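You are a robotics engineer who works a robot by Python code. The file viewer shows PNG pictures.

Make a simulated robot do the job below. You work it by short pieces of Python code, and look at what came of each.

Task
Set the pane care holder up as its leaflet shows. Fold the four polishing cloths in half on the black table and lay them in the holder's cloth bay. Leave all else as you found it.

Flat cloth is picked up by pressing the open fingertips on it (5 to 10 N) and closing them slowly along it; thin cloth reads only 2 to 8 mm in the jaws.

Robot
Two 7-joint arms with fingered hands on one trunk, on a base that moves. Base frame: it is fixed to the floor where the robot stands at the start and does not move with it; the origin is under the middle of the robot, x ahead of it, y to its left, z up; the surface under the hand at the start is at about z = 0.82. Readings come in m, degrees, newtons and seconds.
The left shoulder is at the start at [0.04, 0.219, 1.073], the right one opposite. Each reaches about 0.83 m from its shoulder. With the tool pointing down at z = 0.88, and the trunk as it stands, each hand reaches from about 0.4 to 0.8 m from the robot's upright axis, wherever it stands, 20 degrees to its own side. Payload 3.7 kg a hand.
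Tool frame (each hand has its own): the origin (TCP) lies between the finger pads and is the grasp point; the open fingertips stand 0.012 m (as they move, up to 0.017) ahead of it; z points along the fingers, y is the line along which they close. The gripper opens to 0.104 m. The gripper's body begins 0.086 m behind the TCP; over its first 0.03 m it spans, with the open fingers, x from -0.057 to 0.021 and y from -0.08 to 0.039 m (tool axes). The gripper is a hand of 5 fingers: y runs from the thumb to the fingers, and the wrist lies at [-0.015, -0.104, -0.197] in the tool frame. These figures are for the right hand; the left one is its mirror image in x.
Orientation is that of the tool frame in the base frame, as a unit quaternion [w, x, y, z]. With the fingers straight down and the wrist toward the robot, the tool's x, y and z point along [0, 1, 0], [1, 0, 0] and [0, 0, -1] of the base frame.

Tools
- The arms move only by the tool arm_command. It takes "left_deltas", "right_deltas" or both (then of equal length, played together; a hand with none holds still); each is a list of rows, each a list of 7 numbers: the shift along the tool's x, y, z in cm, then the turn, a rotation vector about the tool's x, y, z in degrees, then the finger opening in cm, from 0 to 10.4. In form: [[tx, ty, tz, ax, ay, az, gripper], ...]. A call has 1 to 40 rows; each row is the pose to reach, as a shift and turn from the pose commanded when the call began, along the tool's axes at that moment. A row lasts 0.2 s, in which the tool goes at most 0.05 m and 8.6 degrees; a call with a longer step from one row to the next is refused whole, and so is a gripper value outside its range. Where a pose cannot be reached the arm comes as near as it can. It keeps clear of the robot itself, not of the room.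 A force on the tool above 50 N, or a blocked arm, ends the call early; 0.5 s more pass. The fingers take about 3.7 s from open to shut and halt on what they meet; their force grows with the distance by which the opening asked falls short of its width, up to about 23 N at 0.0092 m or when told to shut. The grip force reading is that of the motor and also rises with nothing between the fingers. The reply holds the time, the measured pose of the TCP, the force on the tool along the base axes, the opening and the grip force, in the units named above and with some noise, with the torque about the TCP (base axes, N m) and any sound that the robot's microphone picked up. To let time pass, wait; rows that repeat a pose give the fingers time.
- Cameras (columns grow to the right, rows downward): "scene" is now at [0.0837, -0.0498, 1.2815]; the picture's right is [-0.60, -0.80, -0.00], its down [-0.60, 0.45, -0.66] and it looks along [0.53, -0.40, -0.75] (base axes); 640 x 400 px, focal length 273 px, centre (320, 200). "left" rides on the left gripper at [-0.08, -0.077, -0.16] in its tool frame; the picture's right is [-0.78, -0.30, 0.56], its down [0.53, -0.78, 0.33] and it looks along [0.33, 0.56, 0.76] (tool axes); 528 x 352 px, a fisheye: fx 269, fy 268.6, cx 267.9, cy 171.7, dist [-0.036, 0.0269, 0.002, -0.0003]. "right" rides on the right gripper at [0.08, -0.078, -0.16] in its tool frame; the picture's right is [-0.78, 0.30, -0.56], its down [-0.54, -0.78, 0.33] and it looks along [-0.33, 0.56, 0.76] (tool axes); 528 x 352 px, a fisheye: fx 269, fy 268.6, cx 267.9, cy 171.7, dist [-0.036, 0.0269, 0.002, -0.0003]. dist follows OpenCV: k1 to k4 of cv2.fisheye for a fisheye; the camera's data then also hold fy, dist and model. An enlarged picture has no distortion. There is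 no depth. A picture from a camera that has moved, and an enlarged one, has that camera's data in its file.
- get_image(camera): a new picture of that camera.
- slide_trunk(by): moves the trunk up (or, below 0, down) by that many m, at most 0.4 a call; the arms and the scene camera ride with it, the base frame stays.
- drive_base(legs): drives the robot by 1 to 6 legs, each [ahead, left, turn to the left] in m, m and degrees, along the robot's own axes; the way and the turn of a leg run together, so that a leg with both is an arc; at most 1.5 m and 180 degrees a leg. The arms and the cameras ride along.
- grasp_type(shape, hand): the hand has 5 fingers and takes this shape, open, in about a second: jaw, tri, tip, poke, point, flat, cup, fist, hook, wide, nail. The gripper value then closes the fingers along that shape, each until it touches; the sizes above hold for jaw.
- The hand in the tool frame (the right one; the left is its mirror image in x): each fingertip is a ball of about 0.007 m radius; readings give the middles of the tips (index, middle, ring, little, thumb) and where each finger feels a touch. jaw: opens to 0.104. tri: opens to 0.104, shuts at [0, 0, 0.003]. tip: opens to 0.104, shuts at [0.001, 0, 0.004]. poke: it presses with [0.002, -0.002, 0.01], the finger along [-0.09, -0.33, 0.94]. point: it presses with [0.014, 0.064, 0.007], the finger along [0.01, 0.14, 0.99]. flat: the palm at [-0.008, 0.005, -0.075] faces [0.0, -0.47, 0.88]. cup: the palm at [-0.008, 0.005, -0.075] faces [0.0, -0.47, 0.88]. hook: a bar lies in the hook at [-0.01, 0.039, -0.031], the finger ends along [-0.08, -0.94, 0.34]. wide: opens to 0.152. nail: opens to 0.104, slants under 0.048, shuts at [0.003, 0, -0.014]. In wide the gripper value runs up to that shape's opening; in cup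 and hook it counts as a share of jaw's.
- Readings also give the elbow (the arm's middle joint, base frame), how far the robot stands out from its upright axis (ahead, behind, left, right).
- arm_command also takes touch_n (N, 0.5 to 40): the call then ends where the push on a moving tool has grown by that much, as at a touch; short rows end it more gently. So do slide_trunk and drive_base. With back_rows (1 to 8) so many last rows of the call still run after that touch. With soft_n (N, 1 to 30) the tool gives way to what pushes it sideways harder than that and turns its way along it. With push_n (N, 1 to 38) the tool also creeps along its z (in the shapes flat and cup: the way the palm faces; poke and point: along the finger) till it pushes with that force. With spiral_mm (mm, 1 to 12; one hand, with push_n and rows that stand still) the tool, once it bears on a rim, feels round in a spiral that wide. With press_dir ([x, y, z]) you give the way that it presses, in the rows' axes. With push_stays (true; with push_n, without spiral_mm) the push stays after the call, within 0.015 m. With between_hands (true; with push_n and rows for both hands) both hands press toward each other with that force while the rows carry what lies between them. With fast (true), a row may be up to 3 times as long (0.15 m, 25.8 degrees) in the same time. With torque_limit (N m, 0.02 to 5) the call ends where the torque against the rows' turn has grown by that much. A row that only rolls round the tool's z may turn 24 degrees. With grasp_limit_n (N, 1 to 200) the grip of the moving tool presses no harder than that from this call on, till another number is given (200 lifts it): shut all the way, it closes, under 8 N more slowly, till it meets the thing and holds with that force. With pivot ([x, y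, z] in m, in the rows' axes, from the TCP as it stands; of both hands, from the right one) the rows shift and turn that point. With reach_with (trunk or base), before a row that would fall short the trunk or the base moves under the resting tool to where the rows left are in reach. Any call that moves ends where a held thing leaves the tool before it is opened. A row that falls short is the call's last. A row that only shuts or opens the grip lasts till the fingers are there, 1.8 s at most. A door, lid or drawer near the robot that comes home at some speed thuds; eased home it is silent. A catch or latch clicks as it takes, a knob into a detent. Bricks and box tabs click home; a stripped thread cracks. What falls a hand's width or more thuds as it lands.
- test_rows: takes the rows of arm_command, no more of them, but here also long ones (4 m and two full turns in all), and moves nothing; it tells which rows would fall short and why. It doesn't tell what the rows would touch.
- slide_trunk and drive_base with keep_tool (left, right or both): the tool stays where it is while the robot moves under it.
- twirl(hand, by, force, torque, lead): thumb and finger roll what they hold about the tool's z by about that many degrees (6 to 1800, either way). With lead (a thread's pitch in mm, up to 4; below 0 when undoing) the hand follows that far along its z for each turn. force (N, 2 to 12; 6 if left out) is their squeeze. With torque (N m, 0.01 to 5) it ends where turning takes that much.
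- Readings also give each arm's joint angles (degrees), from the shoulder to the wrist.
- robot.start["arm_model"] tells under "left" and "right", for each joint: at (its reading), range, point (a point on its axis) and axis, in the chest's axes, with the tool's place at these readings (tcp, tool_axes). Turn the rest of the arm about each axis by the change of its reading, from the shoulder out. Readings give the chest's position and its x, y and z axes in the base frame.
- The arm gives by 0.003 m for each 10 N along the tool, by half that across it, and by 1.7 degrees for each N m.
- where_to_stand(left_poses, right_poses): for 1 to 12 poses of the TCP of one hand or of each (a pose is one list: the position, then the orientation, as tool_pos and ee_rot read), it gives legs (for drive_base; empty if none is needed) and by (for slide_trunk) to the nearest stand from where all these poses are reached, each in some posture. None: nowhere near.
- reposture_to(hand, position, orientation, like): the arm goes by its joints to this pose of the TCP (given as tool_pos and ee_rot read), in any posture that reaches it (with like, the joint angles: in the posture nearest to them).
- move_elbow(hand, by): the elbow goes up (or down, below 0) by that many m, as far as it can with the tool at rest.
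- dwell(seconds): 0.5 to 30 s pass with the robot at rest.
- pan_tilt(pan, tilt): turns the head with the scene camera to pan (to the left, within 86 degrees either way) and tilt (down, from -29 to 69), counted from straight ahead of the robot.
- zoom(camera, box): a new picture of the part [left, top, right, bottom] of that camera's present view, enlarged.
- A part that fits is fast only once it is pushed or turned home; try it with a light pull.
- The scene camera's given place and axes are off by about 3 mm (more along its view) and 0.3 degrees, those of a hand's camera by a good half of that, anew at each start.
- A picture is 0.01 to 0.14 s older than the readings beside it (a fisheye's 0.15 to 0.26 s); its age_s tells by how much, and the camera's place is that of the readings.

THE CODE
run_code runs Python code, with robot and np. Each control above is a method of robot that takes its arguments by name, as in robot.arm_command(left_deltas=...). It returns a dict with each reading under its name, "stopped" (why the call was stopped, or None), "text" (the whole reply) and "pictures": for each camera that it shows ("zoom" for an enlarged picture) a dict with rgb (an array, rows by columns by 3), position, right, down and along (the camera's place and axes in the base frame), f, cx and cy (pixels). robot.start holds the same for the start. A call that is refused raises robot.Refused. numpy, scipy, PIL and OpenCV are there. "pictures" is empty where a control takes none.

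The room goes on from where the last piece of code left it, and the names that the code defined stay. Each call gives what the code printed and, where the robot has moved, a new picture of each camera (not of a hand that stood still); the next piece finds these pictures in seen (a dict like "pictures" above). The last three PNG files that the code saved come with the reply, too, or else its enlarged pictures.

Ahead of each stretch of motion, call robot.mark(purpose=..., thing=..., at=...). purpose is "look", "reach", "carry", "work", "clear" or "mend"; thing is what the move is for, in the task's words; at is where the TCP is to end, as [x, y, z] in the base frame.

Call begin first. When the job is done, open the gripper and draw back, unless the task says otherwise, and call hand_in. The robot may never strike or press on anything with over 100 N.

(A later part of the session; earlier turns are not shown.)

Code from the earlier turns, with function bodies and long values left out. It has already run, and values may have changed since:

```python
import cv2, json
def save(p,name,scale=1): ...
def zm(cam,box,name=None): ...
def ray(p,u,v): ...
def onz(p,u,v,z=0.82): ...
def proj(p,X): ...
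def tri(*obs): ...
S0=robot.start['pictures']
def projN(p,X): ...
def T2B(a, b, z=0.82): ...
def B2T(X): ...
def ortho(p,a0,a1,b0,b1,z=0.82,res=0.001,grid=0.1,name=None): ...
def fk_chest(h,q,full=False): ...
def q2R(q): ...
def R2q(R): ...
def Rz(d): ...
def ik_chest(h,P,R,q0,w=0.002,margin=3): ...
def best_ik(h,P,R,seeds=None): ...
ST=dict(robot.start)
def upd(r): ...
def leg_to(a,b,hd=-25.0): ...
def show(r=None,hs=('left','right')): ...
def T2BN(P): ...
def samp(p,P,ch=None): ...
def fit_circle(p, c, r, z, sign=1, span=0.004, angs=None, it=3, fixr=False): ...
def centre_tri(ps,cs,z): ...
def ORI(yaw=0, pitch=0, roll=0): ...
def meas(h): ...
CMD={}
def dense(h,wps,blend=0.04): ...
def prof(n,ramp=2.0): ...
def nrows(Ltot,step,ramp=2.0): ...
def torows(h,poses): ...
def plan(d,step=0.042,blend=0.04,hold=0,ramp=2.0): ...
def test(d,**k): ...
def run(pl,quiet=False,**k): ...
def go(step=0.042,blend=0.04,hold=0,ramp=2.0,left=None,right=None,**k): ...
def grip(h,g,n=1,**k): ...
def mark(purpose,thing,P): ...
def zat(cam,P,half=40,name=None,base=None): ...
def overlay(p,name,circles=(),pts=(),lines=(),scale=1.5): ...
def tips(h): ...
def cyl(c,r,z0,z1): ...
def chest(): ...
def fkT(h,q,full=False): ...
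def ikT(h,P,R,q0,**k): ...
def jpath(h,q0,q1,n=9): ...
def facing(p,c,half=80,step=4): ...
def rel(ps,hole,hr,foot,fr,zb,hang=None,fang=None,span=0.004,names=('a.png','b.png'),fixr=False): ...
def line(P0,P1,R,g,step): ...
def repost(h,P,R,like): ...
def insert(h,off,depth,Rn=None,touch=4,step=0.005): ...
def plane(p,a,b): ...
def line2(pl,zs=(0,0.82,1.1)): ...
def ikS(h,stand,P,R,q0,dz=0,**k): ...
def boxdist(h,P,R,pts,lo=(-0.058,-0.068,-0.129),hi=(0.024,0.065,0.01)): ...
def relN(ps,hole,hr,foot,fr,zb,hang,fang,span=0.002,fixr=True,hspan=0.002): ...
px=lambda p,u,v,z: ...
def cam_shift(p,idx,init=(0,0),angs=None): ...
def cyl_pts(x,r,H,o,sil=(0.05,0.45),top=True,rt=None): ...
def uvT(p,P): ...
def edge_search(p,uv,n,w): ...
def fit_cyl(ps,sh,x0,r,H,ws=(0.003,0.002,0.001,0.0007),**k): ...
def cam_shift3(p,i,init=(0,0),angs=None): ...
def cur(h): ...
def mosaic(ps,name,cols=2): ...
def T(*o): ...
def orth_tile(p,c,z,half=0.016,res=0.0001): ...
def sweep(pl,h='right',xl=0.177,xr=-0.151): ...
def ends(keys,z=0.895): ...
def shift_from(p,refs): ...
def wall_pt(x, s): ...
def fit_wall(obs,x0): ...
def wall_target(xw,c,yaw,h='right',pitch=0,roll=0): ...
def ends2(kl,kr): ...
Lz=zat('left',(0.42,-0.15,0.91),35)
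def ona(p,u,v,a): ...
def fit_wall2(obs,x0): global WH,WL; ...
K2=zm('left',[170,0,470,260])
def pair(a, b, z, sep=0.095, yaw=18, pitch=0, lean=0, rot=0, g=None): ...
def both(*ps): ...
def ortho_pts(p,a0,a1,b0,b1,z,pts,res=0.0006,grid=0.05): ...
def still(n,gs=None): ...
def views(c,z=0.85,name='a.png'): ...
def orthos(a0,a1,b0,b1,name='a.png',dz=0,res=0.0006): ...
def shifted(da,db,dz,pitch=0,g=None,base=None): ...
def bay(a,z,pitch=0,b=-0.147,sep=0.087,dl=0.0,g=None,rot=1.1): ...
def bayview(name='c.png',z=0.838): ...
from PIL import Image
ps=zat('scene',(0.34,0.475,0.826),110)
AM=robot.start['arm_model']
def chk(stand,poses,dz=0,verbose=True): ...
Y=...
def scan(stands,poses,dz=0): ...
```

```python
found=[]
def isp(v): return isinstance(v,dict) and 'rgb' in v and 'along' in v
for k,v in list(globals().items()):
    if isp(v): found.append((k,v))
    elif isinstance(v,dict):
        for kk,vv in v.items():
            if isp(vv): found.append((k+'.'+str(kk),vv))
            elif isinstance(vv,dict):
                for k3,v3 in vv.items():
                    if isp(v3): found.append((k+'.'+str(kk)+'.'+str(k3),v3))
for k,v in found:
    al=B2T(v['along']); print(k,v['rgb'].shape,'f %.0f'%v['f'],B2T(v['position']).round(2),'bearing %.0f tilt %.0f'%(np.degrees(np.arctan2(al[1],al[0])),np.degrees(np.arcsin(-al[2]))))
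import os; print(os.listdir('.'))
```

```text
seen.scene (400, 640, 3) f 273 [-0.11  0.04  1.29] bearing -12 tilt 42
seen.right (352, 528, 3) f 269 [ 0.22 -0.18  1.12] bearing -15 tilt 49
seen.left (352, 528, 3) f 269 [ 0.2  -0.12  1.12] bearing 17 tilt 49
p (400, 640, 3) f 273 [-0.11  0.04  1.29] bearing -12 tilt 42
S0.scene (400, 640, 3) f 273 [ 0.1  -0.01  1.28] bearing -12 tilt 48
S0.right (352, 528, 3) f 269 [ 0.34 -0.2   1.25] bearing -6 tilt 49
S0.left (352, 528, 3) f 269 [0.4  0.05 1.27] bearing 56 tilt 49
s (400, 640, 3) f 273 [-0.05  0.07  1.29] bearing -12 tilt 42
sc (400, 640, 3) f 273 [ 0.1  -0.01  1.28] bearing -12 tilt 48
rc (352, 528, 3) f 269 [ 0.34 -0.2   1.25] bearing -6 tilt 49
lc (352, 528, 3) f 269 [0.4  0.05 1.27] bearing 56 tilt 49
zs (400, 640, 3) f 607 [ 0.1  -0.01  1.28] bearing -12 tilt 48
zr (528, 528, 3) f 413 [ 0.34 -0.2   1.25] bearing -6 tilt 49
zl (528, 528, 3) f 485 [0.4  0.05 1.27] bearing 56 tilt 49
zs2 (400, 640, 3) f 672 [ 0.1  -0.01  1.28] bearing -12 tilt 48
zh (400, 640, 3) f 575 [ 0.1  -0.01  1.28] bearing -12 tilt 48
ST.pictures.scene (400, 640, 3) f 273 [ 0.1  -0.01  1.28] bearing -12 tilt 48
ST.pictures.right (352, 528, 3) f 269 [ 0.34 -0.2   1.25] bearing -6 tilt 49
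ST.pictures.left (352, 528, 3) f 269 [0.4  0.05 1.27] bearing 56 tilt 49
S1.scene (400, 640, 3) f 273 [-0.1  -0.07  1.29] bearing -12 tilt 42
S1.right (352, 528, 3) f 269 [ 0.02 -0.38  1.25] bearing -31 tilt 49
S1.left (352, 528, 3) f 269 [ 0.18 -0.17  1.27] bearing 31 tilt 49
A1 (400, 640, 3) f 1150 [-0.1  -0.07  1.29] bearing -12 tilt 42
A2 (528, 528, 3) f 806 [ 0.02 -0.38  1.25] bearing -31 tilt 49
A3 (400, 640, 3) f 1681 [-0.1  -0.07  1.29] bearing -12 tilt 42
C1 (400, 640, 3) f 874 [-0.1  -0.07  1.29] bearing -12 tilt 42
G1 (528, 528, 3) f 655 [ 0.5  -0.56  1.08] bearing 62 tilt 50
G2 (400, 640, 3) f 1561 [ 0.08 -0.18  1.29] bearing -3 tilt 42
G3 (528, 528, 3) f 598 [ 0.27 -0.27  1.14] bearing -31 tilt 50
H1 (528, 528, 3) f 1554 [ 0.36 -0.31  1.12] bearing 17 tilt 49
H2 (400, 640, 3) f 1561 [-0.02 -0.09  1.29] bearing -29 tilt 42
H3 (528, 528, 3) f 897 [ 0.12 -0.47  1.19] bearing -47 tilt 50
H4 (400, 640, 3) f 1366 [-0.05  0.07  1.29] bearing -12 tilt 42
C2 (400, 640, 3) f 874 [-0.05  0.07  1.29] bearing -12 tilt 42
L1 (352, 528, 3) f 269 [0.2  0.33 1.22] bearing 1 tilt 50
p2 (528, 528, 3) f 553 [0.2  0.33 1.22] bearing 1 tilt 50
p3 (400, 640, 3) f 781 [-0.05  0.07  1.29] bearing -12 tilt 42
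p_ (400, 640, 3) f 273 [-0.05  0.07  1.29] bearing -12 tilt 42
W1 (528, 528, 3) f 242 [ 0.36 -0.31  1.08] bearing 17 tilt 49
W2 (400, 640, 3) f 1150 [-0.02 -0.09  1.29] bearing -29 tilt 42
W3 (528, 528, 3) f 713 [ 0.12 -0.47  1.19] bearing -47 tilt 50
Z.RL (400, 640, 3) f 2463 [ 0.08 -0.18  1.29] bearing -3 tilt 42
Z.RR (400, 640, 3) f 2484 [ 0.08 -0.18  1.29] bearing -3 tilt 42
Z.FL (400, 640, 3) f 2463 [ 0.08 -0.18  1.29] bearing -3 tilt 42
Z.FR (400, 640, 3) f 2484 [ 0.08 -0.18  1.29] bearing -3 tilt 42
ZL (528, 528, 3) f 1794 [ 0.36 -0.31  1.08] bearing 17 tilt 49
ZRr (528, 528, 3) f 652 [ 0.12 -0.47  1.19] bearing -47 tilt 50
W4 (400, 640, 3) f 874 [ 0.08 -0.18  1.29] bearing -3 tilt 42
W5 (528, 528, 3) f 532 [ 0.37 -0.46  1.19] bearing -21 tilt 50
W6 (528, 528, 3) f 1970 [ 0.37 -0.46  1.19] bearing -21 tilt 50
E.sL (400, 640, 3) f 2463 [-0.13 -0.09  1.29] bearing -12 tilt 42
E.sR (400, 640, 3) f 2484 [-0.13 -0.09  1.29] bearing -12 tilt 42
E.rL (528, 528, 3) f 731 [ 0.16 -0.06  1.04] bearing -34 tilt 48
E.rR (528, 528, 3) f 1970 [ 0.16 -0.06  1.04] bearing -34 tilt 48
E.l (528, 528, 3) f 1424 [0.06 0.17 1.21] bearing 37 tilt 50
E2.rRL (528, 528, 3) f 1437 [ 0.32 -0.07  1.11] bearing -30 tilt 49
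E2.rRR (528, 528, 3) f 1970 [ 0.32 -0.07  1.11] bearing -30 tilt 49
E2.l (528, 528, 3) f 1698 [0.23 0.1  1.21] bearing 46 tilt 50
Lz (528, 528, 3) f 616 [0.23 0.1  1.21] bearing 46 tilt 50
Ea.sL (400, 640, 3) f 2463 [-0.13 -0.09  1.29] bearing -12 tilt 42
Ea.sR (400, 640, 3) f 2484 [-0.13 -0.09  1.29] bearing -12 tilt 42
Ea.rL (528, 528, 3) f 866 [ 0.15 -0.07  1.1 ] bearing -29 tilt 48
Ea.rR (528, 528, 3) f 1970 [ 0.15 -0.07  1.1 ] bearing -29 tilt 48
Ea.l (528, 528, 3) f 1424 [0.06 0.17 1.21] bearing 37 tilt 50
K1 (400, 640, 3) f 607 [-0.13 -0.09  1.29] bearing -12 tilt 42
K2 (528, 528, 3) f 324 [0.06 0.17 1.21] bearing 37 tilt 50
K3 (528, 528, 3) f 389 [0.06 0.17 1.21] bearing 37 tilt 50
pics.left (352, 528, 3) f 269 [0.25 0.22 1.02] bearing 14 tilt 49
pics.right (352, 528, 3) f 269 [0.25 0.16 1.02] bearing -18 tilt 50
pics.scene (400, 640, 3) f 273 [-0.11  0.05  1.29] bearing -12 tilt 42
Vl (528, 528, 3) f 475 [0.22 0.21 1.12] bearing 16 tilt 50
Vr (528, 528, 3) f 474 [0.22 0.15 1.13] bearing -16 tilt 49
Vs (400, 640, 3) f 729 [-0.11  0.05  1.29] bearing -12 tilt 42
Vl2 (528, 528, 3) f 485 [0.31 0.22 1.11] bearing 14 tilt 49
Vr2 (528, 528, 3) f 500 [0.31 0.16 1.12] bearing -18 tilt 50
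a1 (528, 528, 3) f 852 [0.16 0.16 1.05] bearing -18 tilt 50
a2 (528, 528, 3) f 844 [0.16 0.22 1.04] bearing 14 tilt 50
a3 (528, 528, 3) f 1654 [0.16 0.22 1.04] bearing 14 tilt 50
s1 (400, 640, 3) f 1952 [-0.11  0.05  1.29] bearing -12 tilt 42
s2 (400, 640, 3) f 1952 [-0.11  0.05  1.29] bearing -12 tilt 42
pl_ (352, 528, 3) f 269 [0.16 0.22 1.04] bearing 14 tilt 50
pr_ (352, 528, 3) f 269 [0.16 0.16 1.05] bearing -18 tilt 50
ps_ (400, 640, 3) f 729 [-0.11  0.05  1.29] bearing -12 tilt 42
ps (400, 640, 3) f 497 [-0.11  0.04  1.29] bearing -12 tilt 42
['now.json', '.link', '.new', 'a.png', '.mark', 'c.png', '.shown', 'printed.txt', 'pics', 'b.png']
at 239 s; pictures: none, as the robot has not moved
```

```python
print(sorted(os.listdir('pics'))[:10],len(os.listdir('pics')))
mosaic([S0['left'],K2,Lz],'a.png',3)
```

```text
['000_left.json', '000_left.png', '000_right.json', '000_right.png', '000_scene.json', '000_scene.png', '001_left.json', '001_left.png', '001_right.json', '001_right.png'] 1254
at 239 s; pictures: a.png
```

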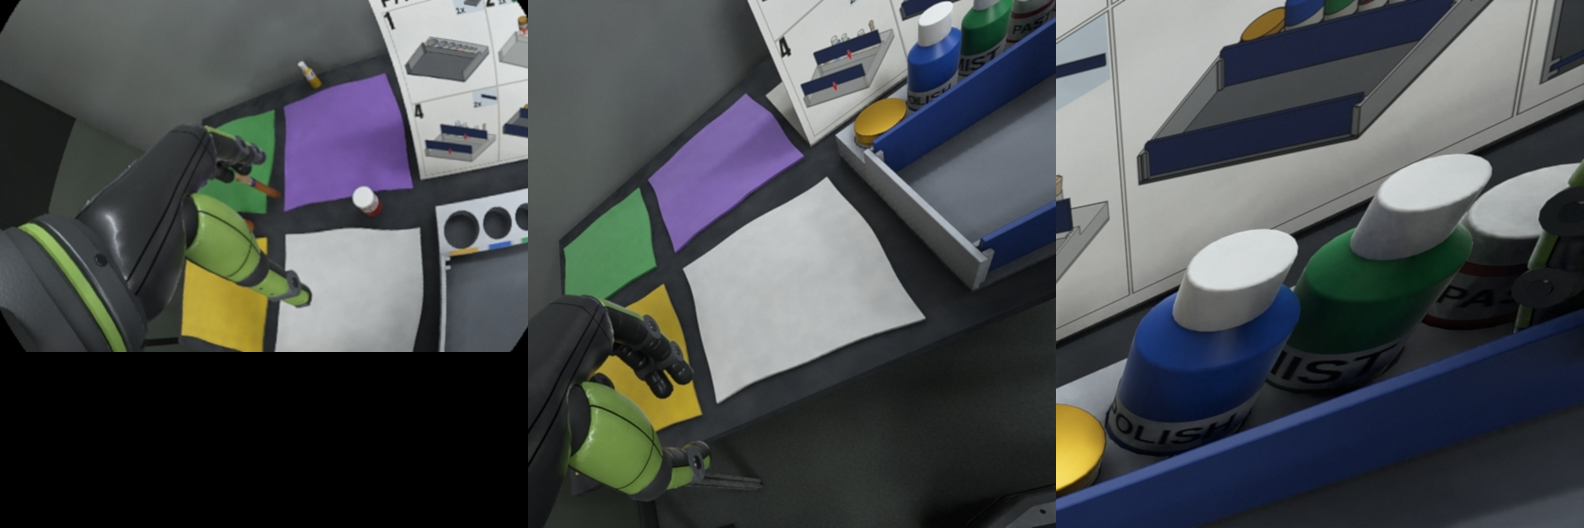

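```python
import json,glob
L=[]
for fn in sorted(glob.glob('pics/*.json')):
    j=json.load(open(fn))
    if 'along' not in j: continue
    al=B2T(j['along']); br=np.degrees(np.arctan2(al[1],al[0]))
    L.append((fn,br,B2T(j['position']).round(2),j['f']))
print(len(L), list(json.load(open(sorted(glob.glob('pics/*.json'))[0])).keys()))
for x in L:
    if ('scene' in x[0] and x[1]>10) or (x[1]>62): print(x)
```

```text
627 ['position', 'right', 'down', 'along', 'f', 'cx', 'cy', 'fy', 'dist', 'model', 'age_s']
('pics/133_left.json', np.float64(62.60619451195244), array([0.72, 0.17, 1.13]), 269.0)
('pics/134_zoom.json', np.float64(62.60619451195244), array([0.72, 0.17, 1.13]), 1371.3)
('pics/137_left.json', np.float64(62.60619451195244), array([0.72, 0.17, 1.13]), 269.0)
('pics/139_left.json', np.float64(62.251143109340205), array([0.76, 0.16, 1.07]), 269.0)
('pics/140_zoom.json', np.float64(62.251143109340205), array([0.76, 0.16, 1.07]), 1469.9)
('pics/143_left.json', np.float64(62.251143109340205), array([0.76, 0.16, 1.07]), 269.0)
('pics/145_left.json', np.float64(62.20008528109553), array([0.76, 0.16, 1.07]), 269.0)
('pics/146_zoom.json', np.float64(62.20008528109553), array([0.76, 0.16, 1.07]), 1469.9)
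('pics/147_left.json', np.float64(62.20008528109553), array([0.76, 0.16, 1.07]), 269.0)
('pics/282_right.json', np.float64(62.39833716450611), array([ 0.51, -0.5 ,  1.08]), 269.0)
('pics/283_zoom.json', np.float64(62.39833716450611), array([ 0.51, -0.5 ,  1.08]), 650.6)
('pics/286_right.json', np.float64(62.39833716450611), array([ 0.51, -0.5 ,  1.08]), 269.0)
('pics/291_right.json', np.float64(62.0143523243969), array([ 0.51, -0.51,  1.12]), 269.0)
('pics/293_right.json', np.float64(62.0143523243969), array([ 0.51, -0.51,  1.12]), 269.0)
at 239 s; pictures: none, as the robot has not moved
```

```python
mark('look','yellow cloth',cur('left')[0])
r=upd(robot.pan_tilt(pan=45,tilt=36))
PS=robot.get_image(camera='scene')['pictures']['scene']
Image.fromarray(PS['rgb']).resize((1280,800),Image.LANCZOS).save('a.png')
```

```text
at 240 s; pictures: scene, a.png
```

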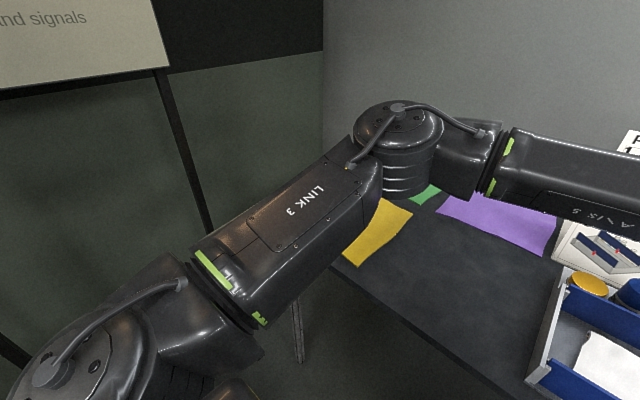

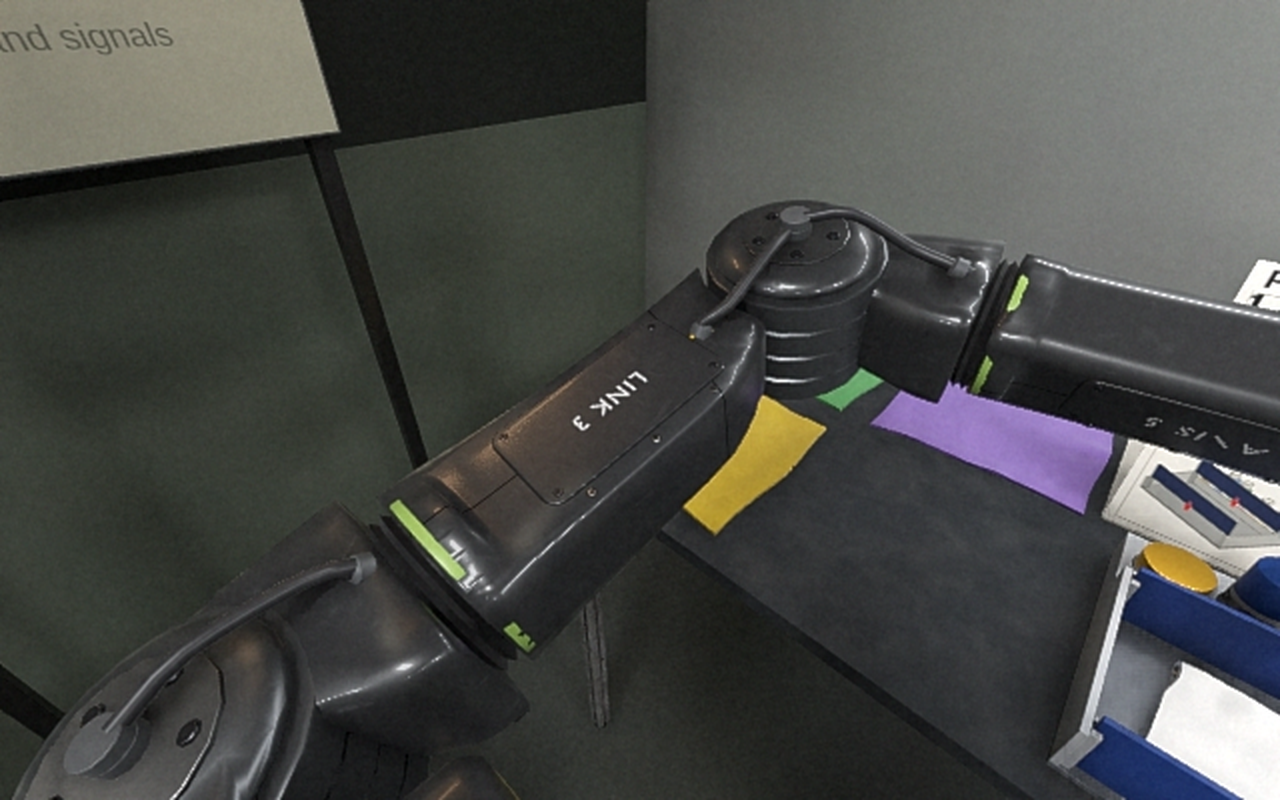

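```python
def onb(p,u,v,b):
    o=B2T(p['position']); d=B2T(np.array(p['along'])+np.array(p['right'])*(u-p['cx'])/p['f']+np.array(p['down'])*(v-p['cy'])/p['f'])
    return o+d*(b-o[1])/d[1]
for uv in [(169,66),(150,0),(0,89),(160,74),(210,228),(0,345),(323,51),(323,140),(168,73)]:
    print(uv,onb(PS,*uv,0.86).round(3),onb(PS,*uv,1.05).round(3))
```

```text
(169, 66) [0.119 0.86  1.179] [0.182 1.05  1.148]
(150, 0) [0.12  0.86  1.302] [0.184 1.05  1.304]
(0, 89) [-0.167  0.86   1.178] [-0.177  1.05   1.147]
(160, 74) [0.094 0.86  1.165] [0.151 1.05  1.131]
(210, 228) [0.096 0.86  0.691] [0.154 1.05  0.536]
(0, 345) [-0.424  0.86   0.666] [-0.5    1.05   0.503]
(323, 51) [0.631 0.86  1.162] [0.826 1.05  1.127]
(323, 140) [0.633 0.86  0.836] [0.828 1.05  0.717]
(168, 73) [0.112 0.86  1.165] [0.174 1.05  1.13 ]
at 240 s; pictures: none, as the robot has not moved
```

```python
bs=B2T(list(ST['robot x, y, heading'][:2])+[0])[:2]; print(bs)
stY=np.array([-0.24,0.262]); off=bs-stY
hv=pair(0.343+off[0],0.477+off[1],0.93,sep=0.09,yaw=15,rot=1,g=5.0)
mid=pair(0.345,0.14,0.965,sep=0.088,yaw=15,rot=1,g=4.6)
lowp=pair(0.343+off[0],0.477+off[1],0.834,sep=0.09,yaw=15,rot=1,pitch=-2,g=5.0)
test(both(mid,hv)); test(both(mid,hv,lowp))
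scan([(-0.24,0.262,0)],Y[:2])
```

```text
[-0.2109  0.0601]
13 every row is in reach
left fingertips at the last pose, as now bent (base frame): [[0.505, 0.15, 0.926], [0.516, 0.164, 0.926], [0.5, 0.198, 0.985], [0.506, 0.207, 0.992], [0.469, 0.191, 0.927]]
right fingertips at the last pose, as now bent (base frame): [[0.441, 0.014, 0.926], [0.438, -0.002, 0.926], [0.406, -0.014, 0.986], [0.403, -0.025, 0.992], [0.395, 0.013, 0.927]]
15 every row is in reach
left fingertips at the last pose, as now bent (base frame): [[0.505, 0.15, 0.829], [0.516, 0.164, 0.829], [0.502, 0.197, 0.889], [0.508, 0.206, 0.895], [0.468, 0.191, 0.832]]
right fingertips at the last pose, as now bent (base frame): [[0.441, 0.014, 0.829], [0.438, -0.003, 0.829], [0.409, -0.015, 0.89], [0.405, -0.026, 0.896], [0.395, 0.012, 0.831]]
(-0.24, 0.262, 0)  | left e 0.0000 margin 10 (q7) elb b 0.74 q [  88   58  -94   89 -105   49 -157] | right e 0.0000 margin 18 (q2) elb b 0.09 q [ 84  -3 -89  63  54 -66  57]
at 240 s; pictures: scene
```

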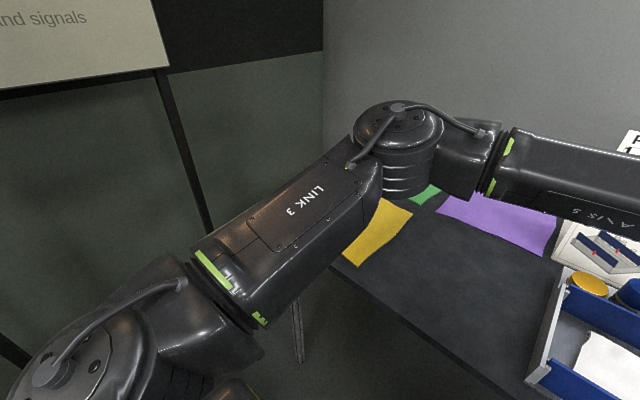

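```python
mark('reach','yellow cloth',(0.343,0.477,0.84))
go(**both(mid,hv))
print(ST['stands out'])
```

```text
t 244.0 stopped None base [-0.2109  0.0601] -24.9 chest z 1.0719
left T [0.3703 0.3652 0.9297] rv [ -0.1   0.2 -13.9] F [-0.3 -0.1  0.2] w 0.0485 g 0.0 q [99.7, 58.0, -93.3, 89.2, -97.1, 59.9, -159.6] elb [0.01 0.54 1.1 ]
right T [0.3744 0.1846 0.9294] rv [-0.1 -0.2 15.8] F [0.  0.1 0. ] w 0.0492 g 0.1 q [94.1, -3.5, -85.0, 63.0, 62.0, -72.8, 53.7] elb [ 0.14 -0.12  1.1 ]
  >> ["left joints allow a turn about the tool's z of: [0.0, -140.0]", "right joints allow a turn about the tool's z of: [40.0, -70.0]"]
[0.65, 0.39, 0.55, 0.27]
at 244 s; pictures: scene, right, left
```

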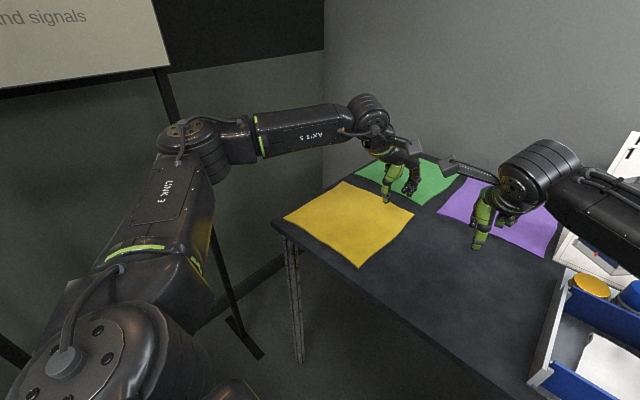

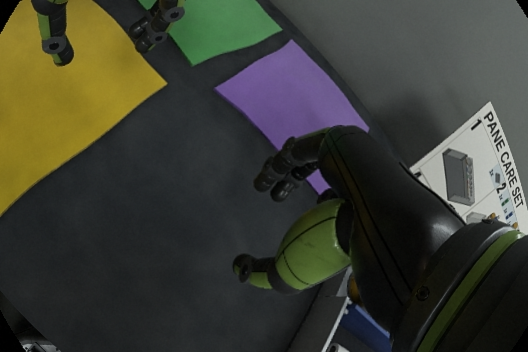

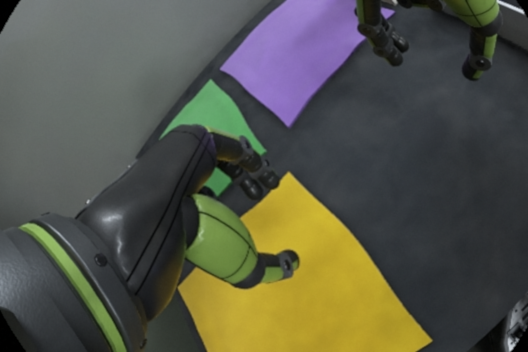

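```python
PS=seen['scene']
z=zm('scene',[190,280,318,360],'a.png')
for uv in [(243,338),(225,319),(262,358),(301,362)]: print(uv,onz(PS,*uv,0.02).round(3))
ps=zat('scene',(0.34,0.475,0.826),60)
mosaic([ortho_pts(ps,0.17,0.52,0.30,0.66,0.826,[],res=0.0005,grid=0.05)],'b.png',1)
```

```text
(243, 338) [0.431 0.73  0.02 ]
(225, 319) [0.482 0.866 0.02 ]
(262, 358) [0.382 0.601 0.02 ]
(301, 362) [0.425 0.432 0.02 ]
at 244 s; pictures: a.png, b.png
```

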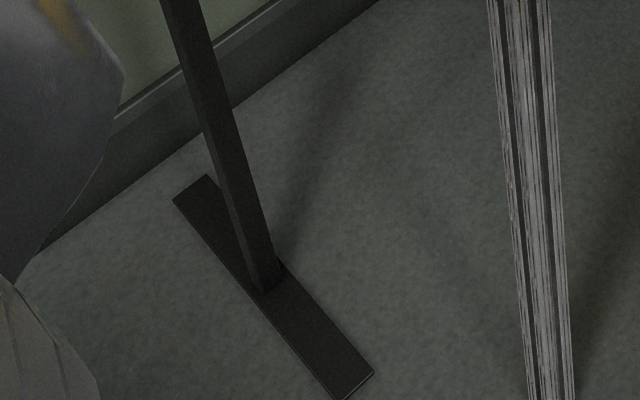

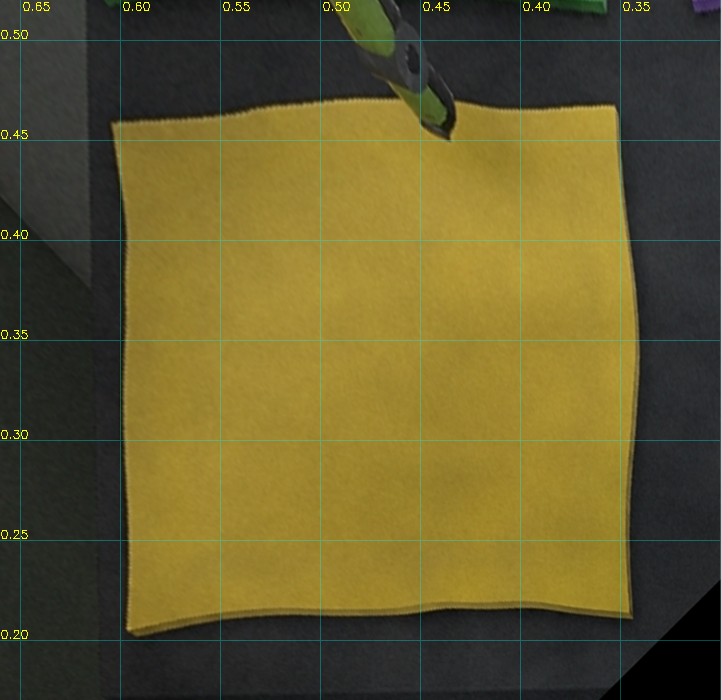

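```python
r=upd(robot.drive_base(legs=[leg_to(-0.243,0.255)])); CMD.clear(); show(r); print(ST['stands out'])
orthos(0.18,0.50,0.32,0.63,'a.png')
```

```text
t 246.9 stopped stopped in leg 1: the robot was blocked (the scanner: something stands in the base's way); the commanded pose is now the measured one base [-0.2117  0.0716] -25.2 chest z 1.0719
left T [0.3687 0.3737 0.93  ] rv [ -0.2   0.1 -13.9] F [-0.3 -0.1  0.1] w 0.0485 g 0.0 q [99.7, 57.9, -93.3, 89.2, -97.0, 59.9, -159.6] elb [0.01 0.55 1.1 ]
right T [0.3728 0.1934 0.9295] rv [-0.1 -0.2 15.9] F [-0.   0.1  0. ] w 0.0492 g 0.1 q [94.1, -3.6, -85.0, 63.0, 62.0, -72.8, 53.7] elb [ 0.14 -0.11  1.1 ]
[0.65, 0.39, 0.55, 0.27]
at 247 s; pictures: scene, right, left, a.png
```

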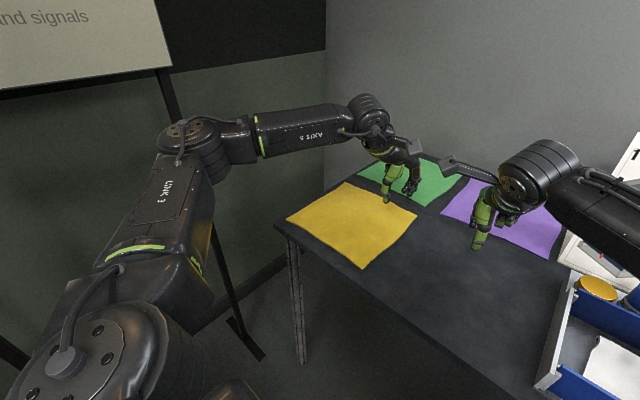

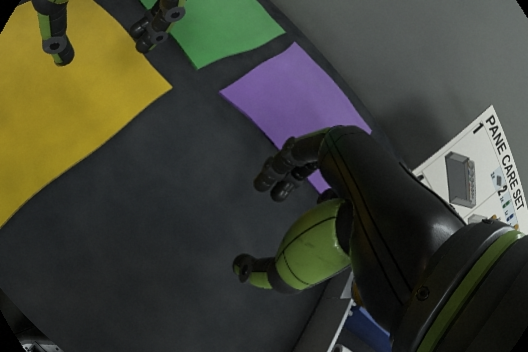

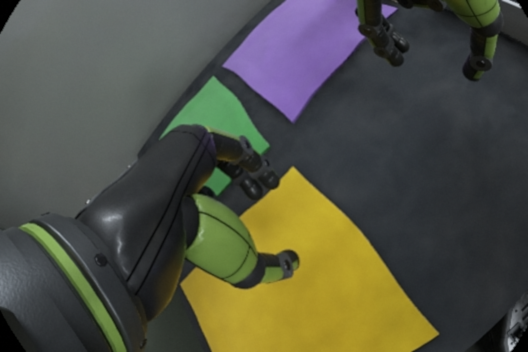

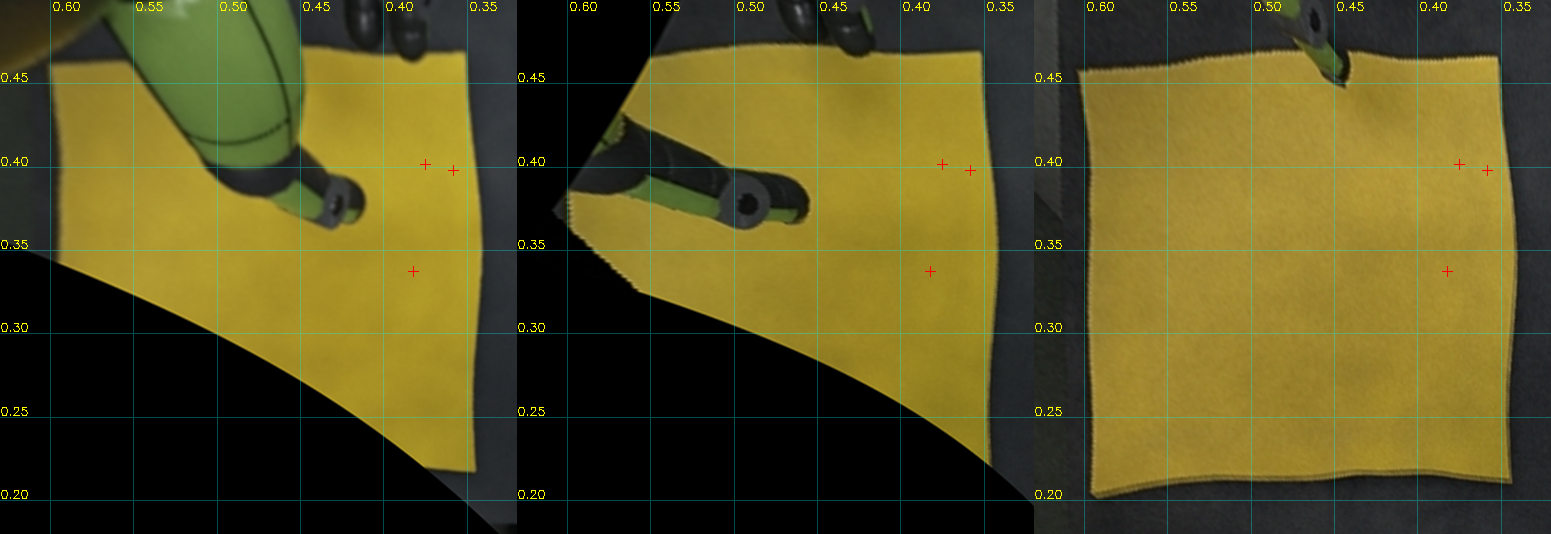

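```python
print(r['text'])
mark('look','yellow cloth',cur('left')[0])
r=upd(robot.pan_tilt(pan=60,tilt=69))
PF=robot.get_image(camera='scene')['pictures']['scene']
im=(255*(PF['rgb']/255.)**0.6).astype(np.uint8)
Image.fromarray(im).resize((1280,800),Image.LANCZOS).save('a.png')
```

```text
time_s: 246.9
left_tool_pos: [0.4921, 0.1829, 0.93]
left_ee_rot: [0.0, 0.902, 0.431, -0.002]
left_ft_force: [-0.3, 0.0, 0.1]
left_torque: [0.01, -0.04, 0.03]
left_width: 0.0485
left_finger_force: 0.0
left_shape: tri
left_fingertips: [[-0.0085, 0.0317, 0.004], [0.009, 0.0312, 0.004], [0.0246, -0.0073, -0.0549], [0.0355, -0.0083, -0.0619], [0.0002, -0.0323, 0.0028]]
left_joint angles: [99.7, 57.9, -93.3, 89.2, -97.0, 59.9, -159.6]
left_elbow: [0.24, 0.4909, 1.1019]
right_tool_pos: [0.4196, 0.0177, 0.9295]
right_ee_rot: [0.002, 0.761, 0.649, 0.0]
right_ft_force: [0.0, 0.1, 0.0]
right_torque: [-0.01, 0.0, -0.01]
right_width: 0.0492
right_finger_force: 0.1
right_shape: tri
right_fingertips: [[0.0094, 0.0306, 0.0039], [-0.008, 0.032, 0.0041], [-0.0256, -0.0068, -0.0562], [-0.0354, -0.0099, -0.0622], [-0.0007, -0.0331, 0.0022]]
right_joint angles: [94.1, -3.6, -85.0, 63.0, 62.0, -72.8, 53.7]
right_elbow: [0.0789, -0.159, 1.0971]
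trunk travel left (down, up): [-0.31, 0.162]
robot x, y, heading: [-0.1616, 0.1544, -25.2]
stands out: [0.65, 0.39, 0.55, 0.27]
chest position: [-0.1616, 0.1555, 1.0719]
chest axes: [[0.9047, -0.426, -0.0025], [0.426, 0.9047, -0.0021], [0.0031, 0.0009, 1.0]]
head pan, tilt: [45.0, 35.9]
stops so far: 1
stopped in leg 1: the robot was blocked (the scanner: something stands in the base's way); the commanded pose is now the measured one
at 248 s; pictures: scene, a.png
```

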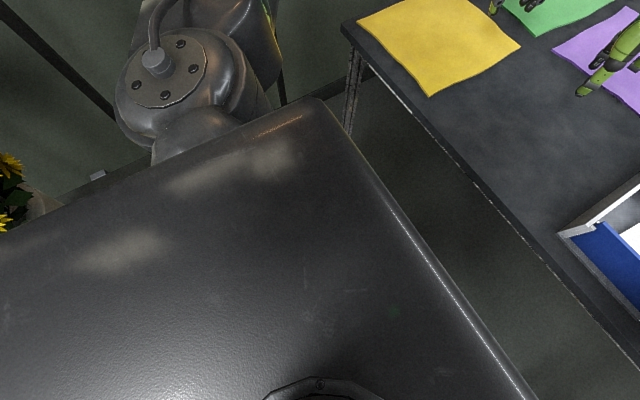

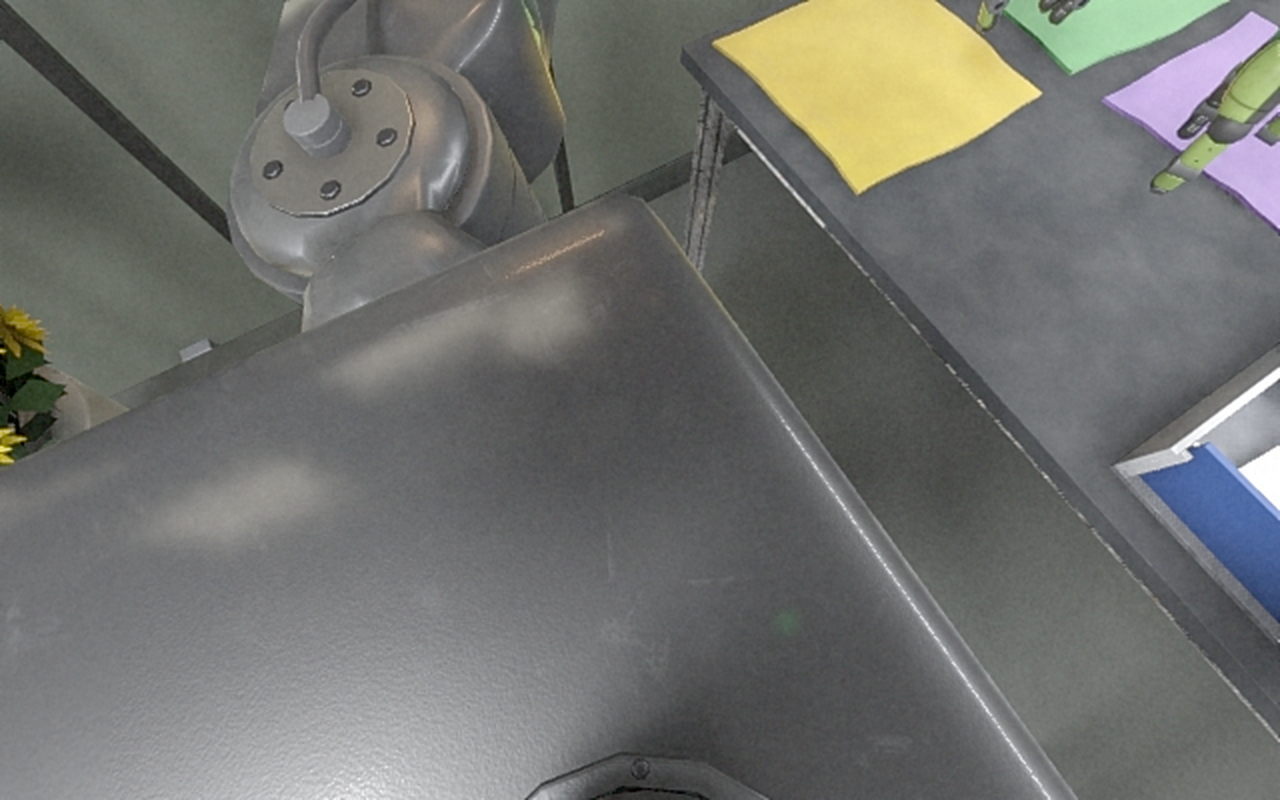

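```python
print(B2T(PF['position']))
for uv in [(25,183),(65,205),(45,205),(10,165),(0,222)]:
    print(uv,[tuple(B2T(onz(PF,*uv,z)).round(2)[:2]) for z in (0.0,0.2,0.35,0.5,0.7)])
z=zm('scene',[0,130,160,240],'a.png')
```

```text
[-0.1635  0.1211  1.2567]
(25, 183) [(np.float64(-1.16), np.float64(1.37)), (np.float64(-1.0), np.float64(1.17)), (np.float64(-0.89), np.float64(1.02)), (np.float64(-0.77), np.float64(0.87)), (np.float64(-0.61), np.float64(0.67))]
(65, 205) [(np.float64(-1.01), np.float64(1.15)), (np.float64(-0.88), np.float64(0.98)), (np.float64(-0.78), np.float64(0.86)), (np.float64(-0.68), np.float64(0.74)), (np.float64(-0.54), np.float64(0.57))]
(45, 205) [(np.float64(-1.1), np.float64(1.19)), (np.float64(-0.95), np.float64(1.02)), (np.float64(-0.84), np.float64(0.9)), (np.float64(-0.73), np.float64(0.77)), (np.float64(-0.58), np.float64(0.6))]
(10, 165) [(np.float64(-1.21), np.float64(1.52)), (np.float64(-1.05), np.float64(1.3)), (np.float64(-0.92), np.float64(1.13)), (np.float64(-0.8), np.float64(0.96)), (np.float64(-0.63), np.float64(0.74))]
(0, 222) [(np.float64(-1.3), np.float64(1.21)), (np.float64(-1.12), np.float64(1.04)), (np.float64(-0.98), np.float64(0.91)), (np.float64(-0.85), np.float64(0.78)), (np.float64(-0.67), np.float64(0.6))]
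at 248 s; pictures: a.png
```

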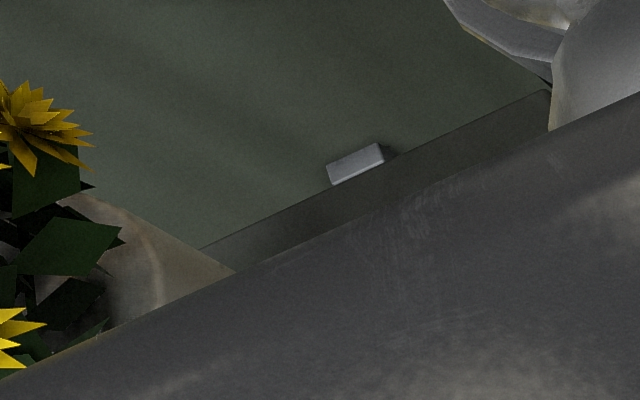

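```python
def loadp(fn):
    j=json.load(open(fn)); j['rgb']=np.array(Image.open(fn.replace('.json','.png')).convert('RGB')); return j
G=[(a,b) for a in np.arange(-0.6,0.11,0.1) for b in (0.36,0.46,0.56)]
res=[]
for fn in sorted(glob.glob('pics/*.json')):
    if 'zoom' in fn: continue
    j=json.load(open(fn)); W,H=(640,400) if 'scene' in fn else (528,352)
    n=0; amin=9
    for a,b in G:
        X=T2B(a,b,0.05)
        if (X-np.array(j['position']))@np.array(j['along'])<=0.05: continue
        u,v=proj(j,X)
        if 0<u<W and 0<v<H: n+=1; amin=min(amin,a)
    if n: res.append((n,round(amin,1),fn,B2T(j['position']).round(2)))
res.sort(key=lambda x:-x[0])
for x in res[:40]: print(x)
```

```text
(24, np.float64(-0.6), 'pics/381_right.json', array([ 0.19, -0.52,  1.12]))
(24, np.float64(-0.6), 'pics/636_scene.json', array([-0.16,  0.12,  1.26]))
(24, np.float64(-0.6), 'pics/637_scene.json', array([-0.16,  0.12,  1.26]))
(21, np.float64(-0.6), 'pics/282_right.json', array([ 0.51, -0.5 ,  1.08]))
(21, np.float64(-0.6), 'pics/286_right.json', array([ 0.51, -0.5 ,  1.08]))
(21, np.float64(-0.6), 'pics/291_right.json', array([ 0.51, -0.51,  1.12]))
(21, np.float64(-0.6), 'pics/293_right.json', array([ 0.51, -0.51,  1.12]))
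(18, np.float64(-0.4), 'pics/133_left.json', array([0.72, 0.17, 1.13]))
(18, np.float64(-0.4), 'pics/137_left.json', array([0.72, 0.17, 1.13]))
(18, np.float64(-0.5), 'pics/371_right.json', array([ 0.5 , -0.56,  1.08]))
(18, np.float64(-0.5), 'pics/375_right.json', array([ 0.5 , -0.56,  1.08]))
(17, np.float64(-0.5), 'pics/154_left.json', array([ 0.37, -0.25,  1.12]))
(17, np.float64(-0.5), 'pics/160_left.json', array([ 0.37, -0.25,  1.12]))
(16, np.float64(-0.4), 'pics/164_left.json', array([ 0.37, -0.26,  1.08]))
(16, np.float64(-0.4), 'pics/166_left.json', array([ 0.37, -0.26,  1.08]))
(15, np.float64(-0.3), 'pics/139_left.json', array([0.76, 0.16, 1.07]))
(15, np.float64(-0.3), 'pics/143_left.json', array([0.76, 0.16, 1.07]))
(15, np.float64(-0.3), 'pics/145_left.json', array([0.76, 0.16, 1.07]))
(15, np.float64(-0.3), 'pics/147_left.json', array([0.76, 0.16, 1.07]))
(11, np.float64(-0.3), 'pics/053_left.json', array([0.2 , 0.33, 1.22]))
(11, np.float64(-0.3), 'pics/061_left.json', array([0.2 , 0.33, 1.22]))
(11, np.float64(-0.3), 'pics/064_left.json', array([0.2 , 0.33, 1.22]))
(11, np.float64(-0.3), 'pics/070_left.json', array([0.2 , 0.33, 1.22]))
(11, np.float64(-0.3), 'pics/074_left.json', array([0.2 , 0.33, 1.22]))
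(11, np.float64(-0.3), 'pics/080_left.json', array([0.2 , 0.33, 1.22]))
(11, np.float64(-0.3), 'pics/082_left.json', array([0.2 , 0.33, 1.22]))
(11, np.float64(-0.3), 'pics/089_left.json', array([0.2 , 0.33, 1.22]))
(11, np.float64(-0.3), 'pics/093_left.json', array([0.2 , 0.33, 1.22]))
(11, np.float64(-0.3), 'pics/101_left.json', array([0.2 , 0.33, 1.22]))
(11, np.float64(-0.3), 'pics/105_left.json', array([0.2 , 0.33, 1.22]))
(11, np.float64(-0.3), 'pics/111_left.json', array([0.2 , 0.33, 1.22]))
(11, np.float64(-0.3), 'pics/115_left.json', array([0.2 , 0.33, 1.22]))
(11, np.float64(-0.3), 'pics/122_left.json', array([0.2 , 0.33, 1.22]))
(11, np.float64(-0.3), 'pics/123_left.json', array([0.2 , 0.33, 1.22]))
(11, np.float64(-0.2), 'pics/381_left.json', array([0.06, 0.16, 1.21]))
(11, np.float64(-0.2), 'pics/391_left.json', array([0.06, 0.17, 1.21]))
(11, np.float64(-0.2), 'pics/393_left.json', array([0.06, 0.17, 1.21]))
(11, np.float64(-0.2), 'pics/403_left.json', array([0.06, 0.17, 1.21]))
(11, np.float64(-0.2), 'pics/405_left.json', array([0.06, 0.17, 1.21]))
(11, np.float64(-0.2), 'pics/415_left.json', array([0.06, 0.17, 1.21]))
at 248 s; pictures: none, as the robot has not moved
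```

```python
outs=[]
for nm in ['381_right','282_right','133_left','371_right','154_left','053_left']:
    j=loadp('pics/%s.json'%nm); im=(255*(j['rgb']/255.)**0.55).astype(np.uint8); im=cv2.resize(im,None,fx=1.3,fy=1.3,interpolation=cv2.INTER_CUBIC)
    for a in (-0.6,-0.4,-0.2,0.0):
        for b in (0.35,0.55):
            X=T2B(a,b,0)
            if (X-np.array(j['position']))@np.array(j['along'])>0.02:
                u,v=proj(j,X)*1.3; cv2.circle(im,(int(u),int(v)),2,(255,0,0) if b<0.4 else (0,255,255),-1); cv2.putText(im,'%.1f'%a,(int(u)+3,int(v)),cv2.FONT_HERSHEY_SIMPLEX,0.35,(255,255,0),1)
    outs.append({'rgb':im})
mosaic(outs,'a.png',2)
```

```text
at 248 s; pictures: a.png
```

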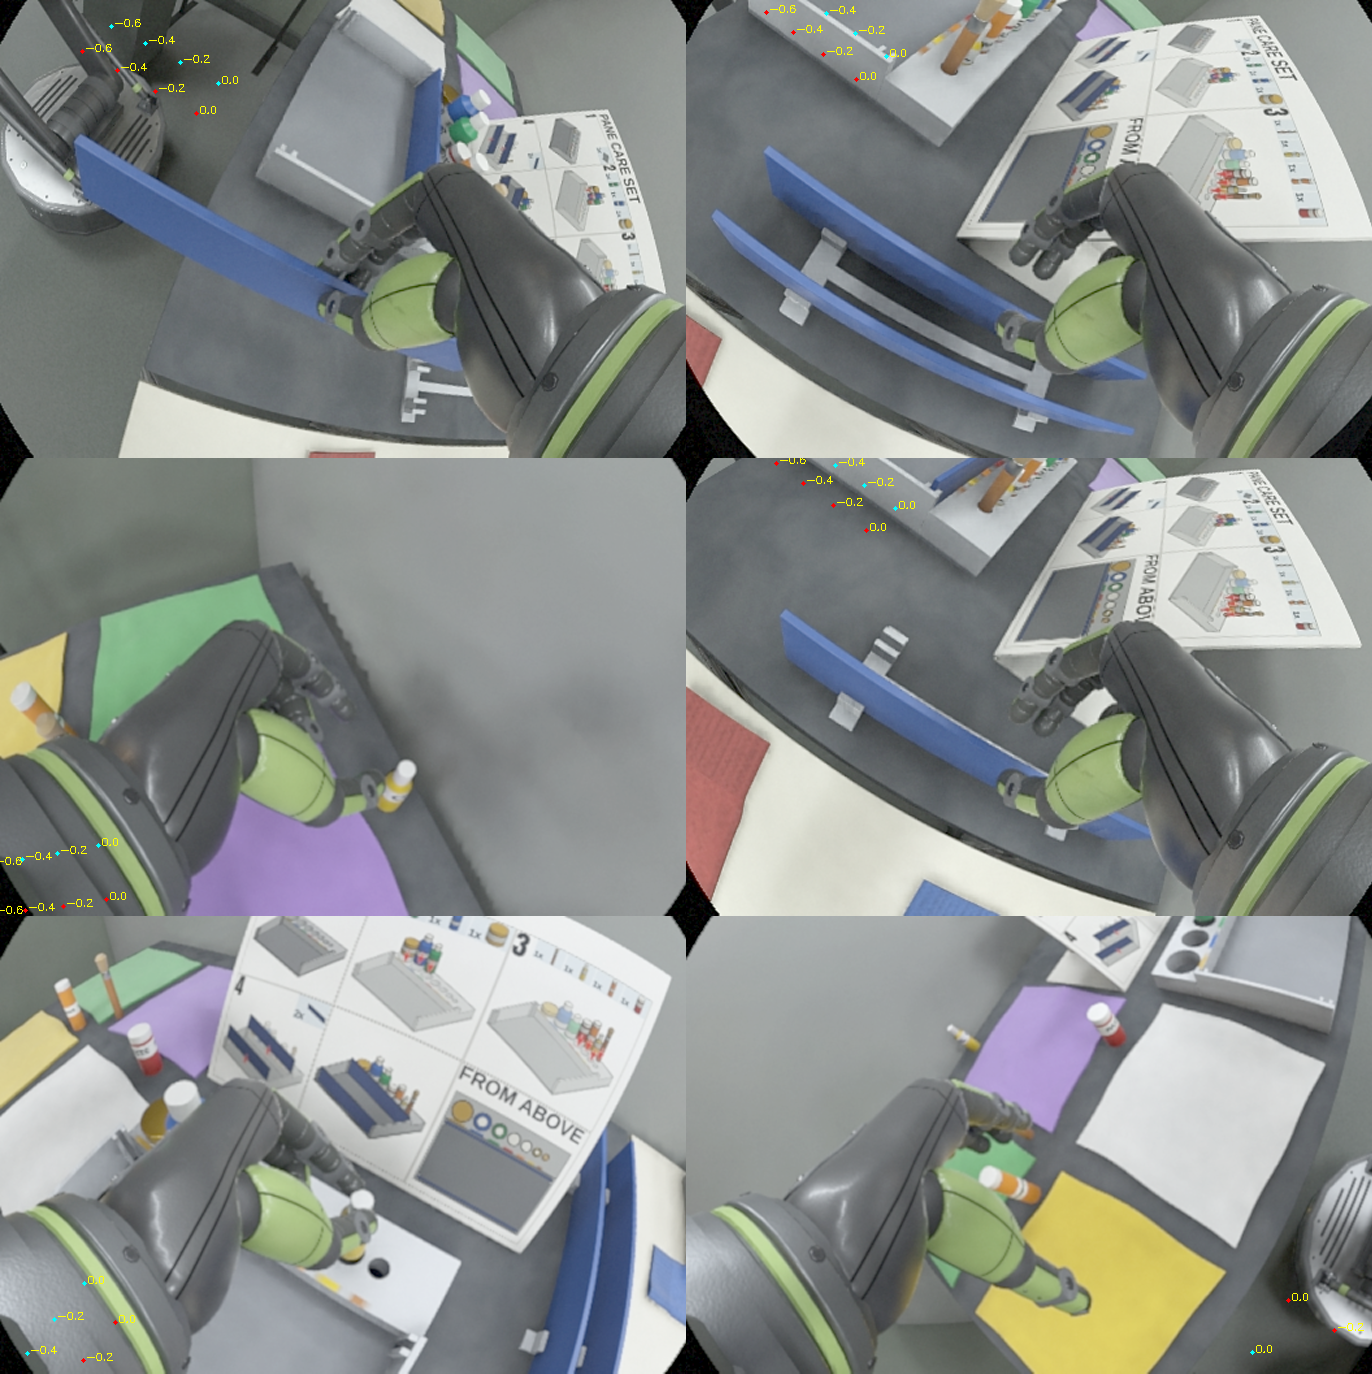

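```python
j=loadp('pics/381_right.json'); im=(255*(j['rgb']/255.)**0.45).astype(np.uint8)
crop=im[0:110,30:250]; S=6; crop=cv2.resize(crop,None,fx=S,fy=S,interpolation=cv2.INTER_CUBIC)
for a in np.arange(-0.8,0.11,0.1):
    for b in (0.25,0.35,0.45,0.55,0.65,0.75):
        u,v=proj(j,T2B(a,b,0)); u=(u-30+0.5)*S; v=(v+0.5)*S
        cv2.circle(crop,(int(u),int(v)),2,(255,0,0),-1)
        if b in (0.35,0.55,0.75) and round(a*10)%2==0: cv2.putText(crop,'%.1f,%.2f'%(a,b),(int(u)+3,int(v)),cv2.FONT_HERSHEY_SIMPLEX,0.4,(255,255,0),1)
Image.fromarray(crop).save('a.png')
print([x[2] for x in res if 'right' in x[2]])
```

```text
['pics/381_right.json', 'pics/282_right.json', 'pics/286_right.json', 'pics/291_right.json', 'pics/293_right.json', 'pics/371_right.json', 'pics/375_right.json', 'pics/514_right.json', 'pics/519_right.json', 'pics/522_right.json', 'pics/523_right.json', 'pics/534_right.json', 'pics/631_right.json', 'pics/634_right.json', 'pics/637_right.json', 'pics/541_right.json', 'pics/545_right.json', 'pics/549_right.json', 'pics/554_right.json', 'pics/557_right.json', 'pics/625_right.json', 'pics/462_right.json', 'pics/464_right.json', 'pics/484_right.json', 'pics/488_right.json', 'pics/491_right.json', 'pics/561_right.json', 'pics/565_right.json', 'pics/568_right.json', 'pics/468_right.json', 'pics/107_right.json', 'pics/111_right.json', 'pics/115_right.json', 'pics/447_right.json', 'pics/456_right.json', 'pics/472_right.json', 'pics/476_right.json', 'pics/478_right.json', 'pics/576_right.json', 'pics/580_right.json', 'pics/061_right.json', 'pics/076_right.json', 'pics/080_right.json', 'pics/082_right.json', 'pics/085_right.json', 'pics/089_right.json', 'pics/093_right.json', 'pics/387_right.json', 'pics/389_right.json', 'pics/393_right.json', 'pics/399_right.json',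 'pics/401_right.json', 'pics/405_right.json', 'pics/411_right.json', 'pics/413_right.json', 'pics/417_right.json', 'pics/423_right.json', 'pics/425_right.json', 'pics/429_right.json']
at 248 s; pictures: a.png
```

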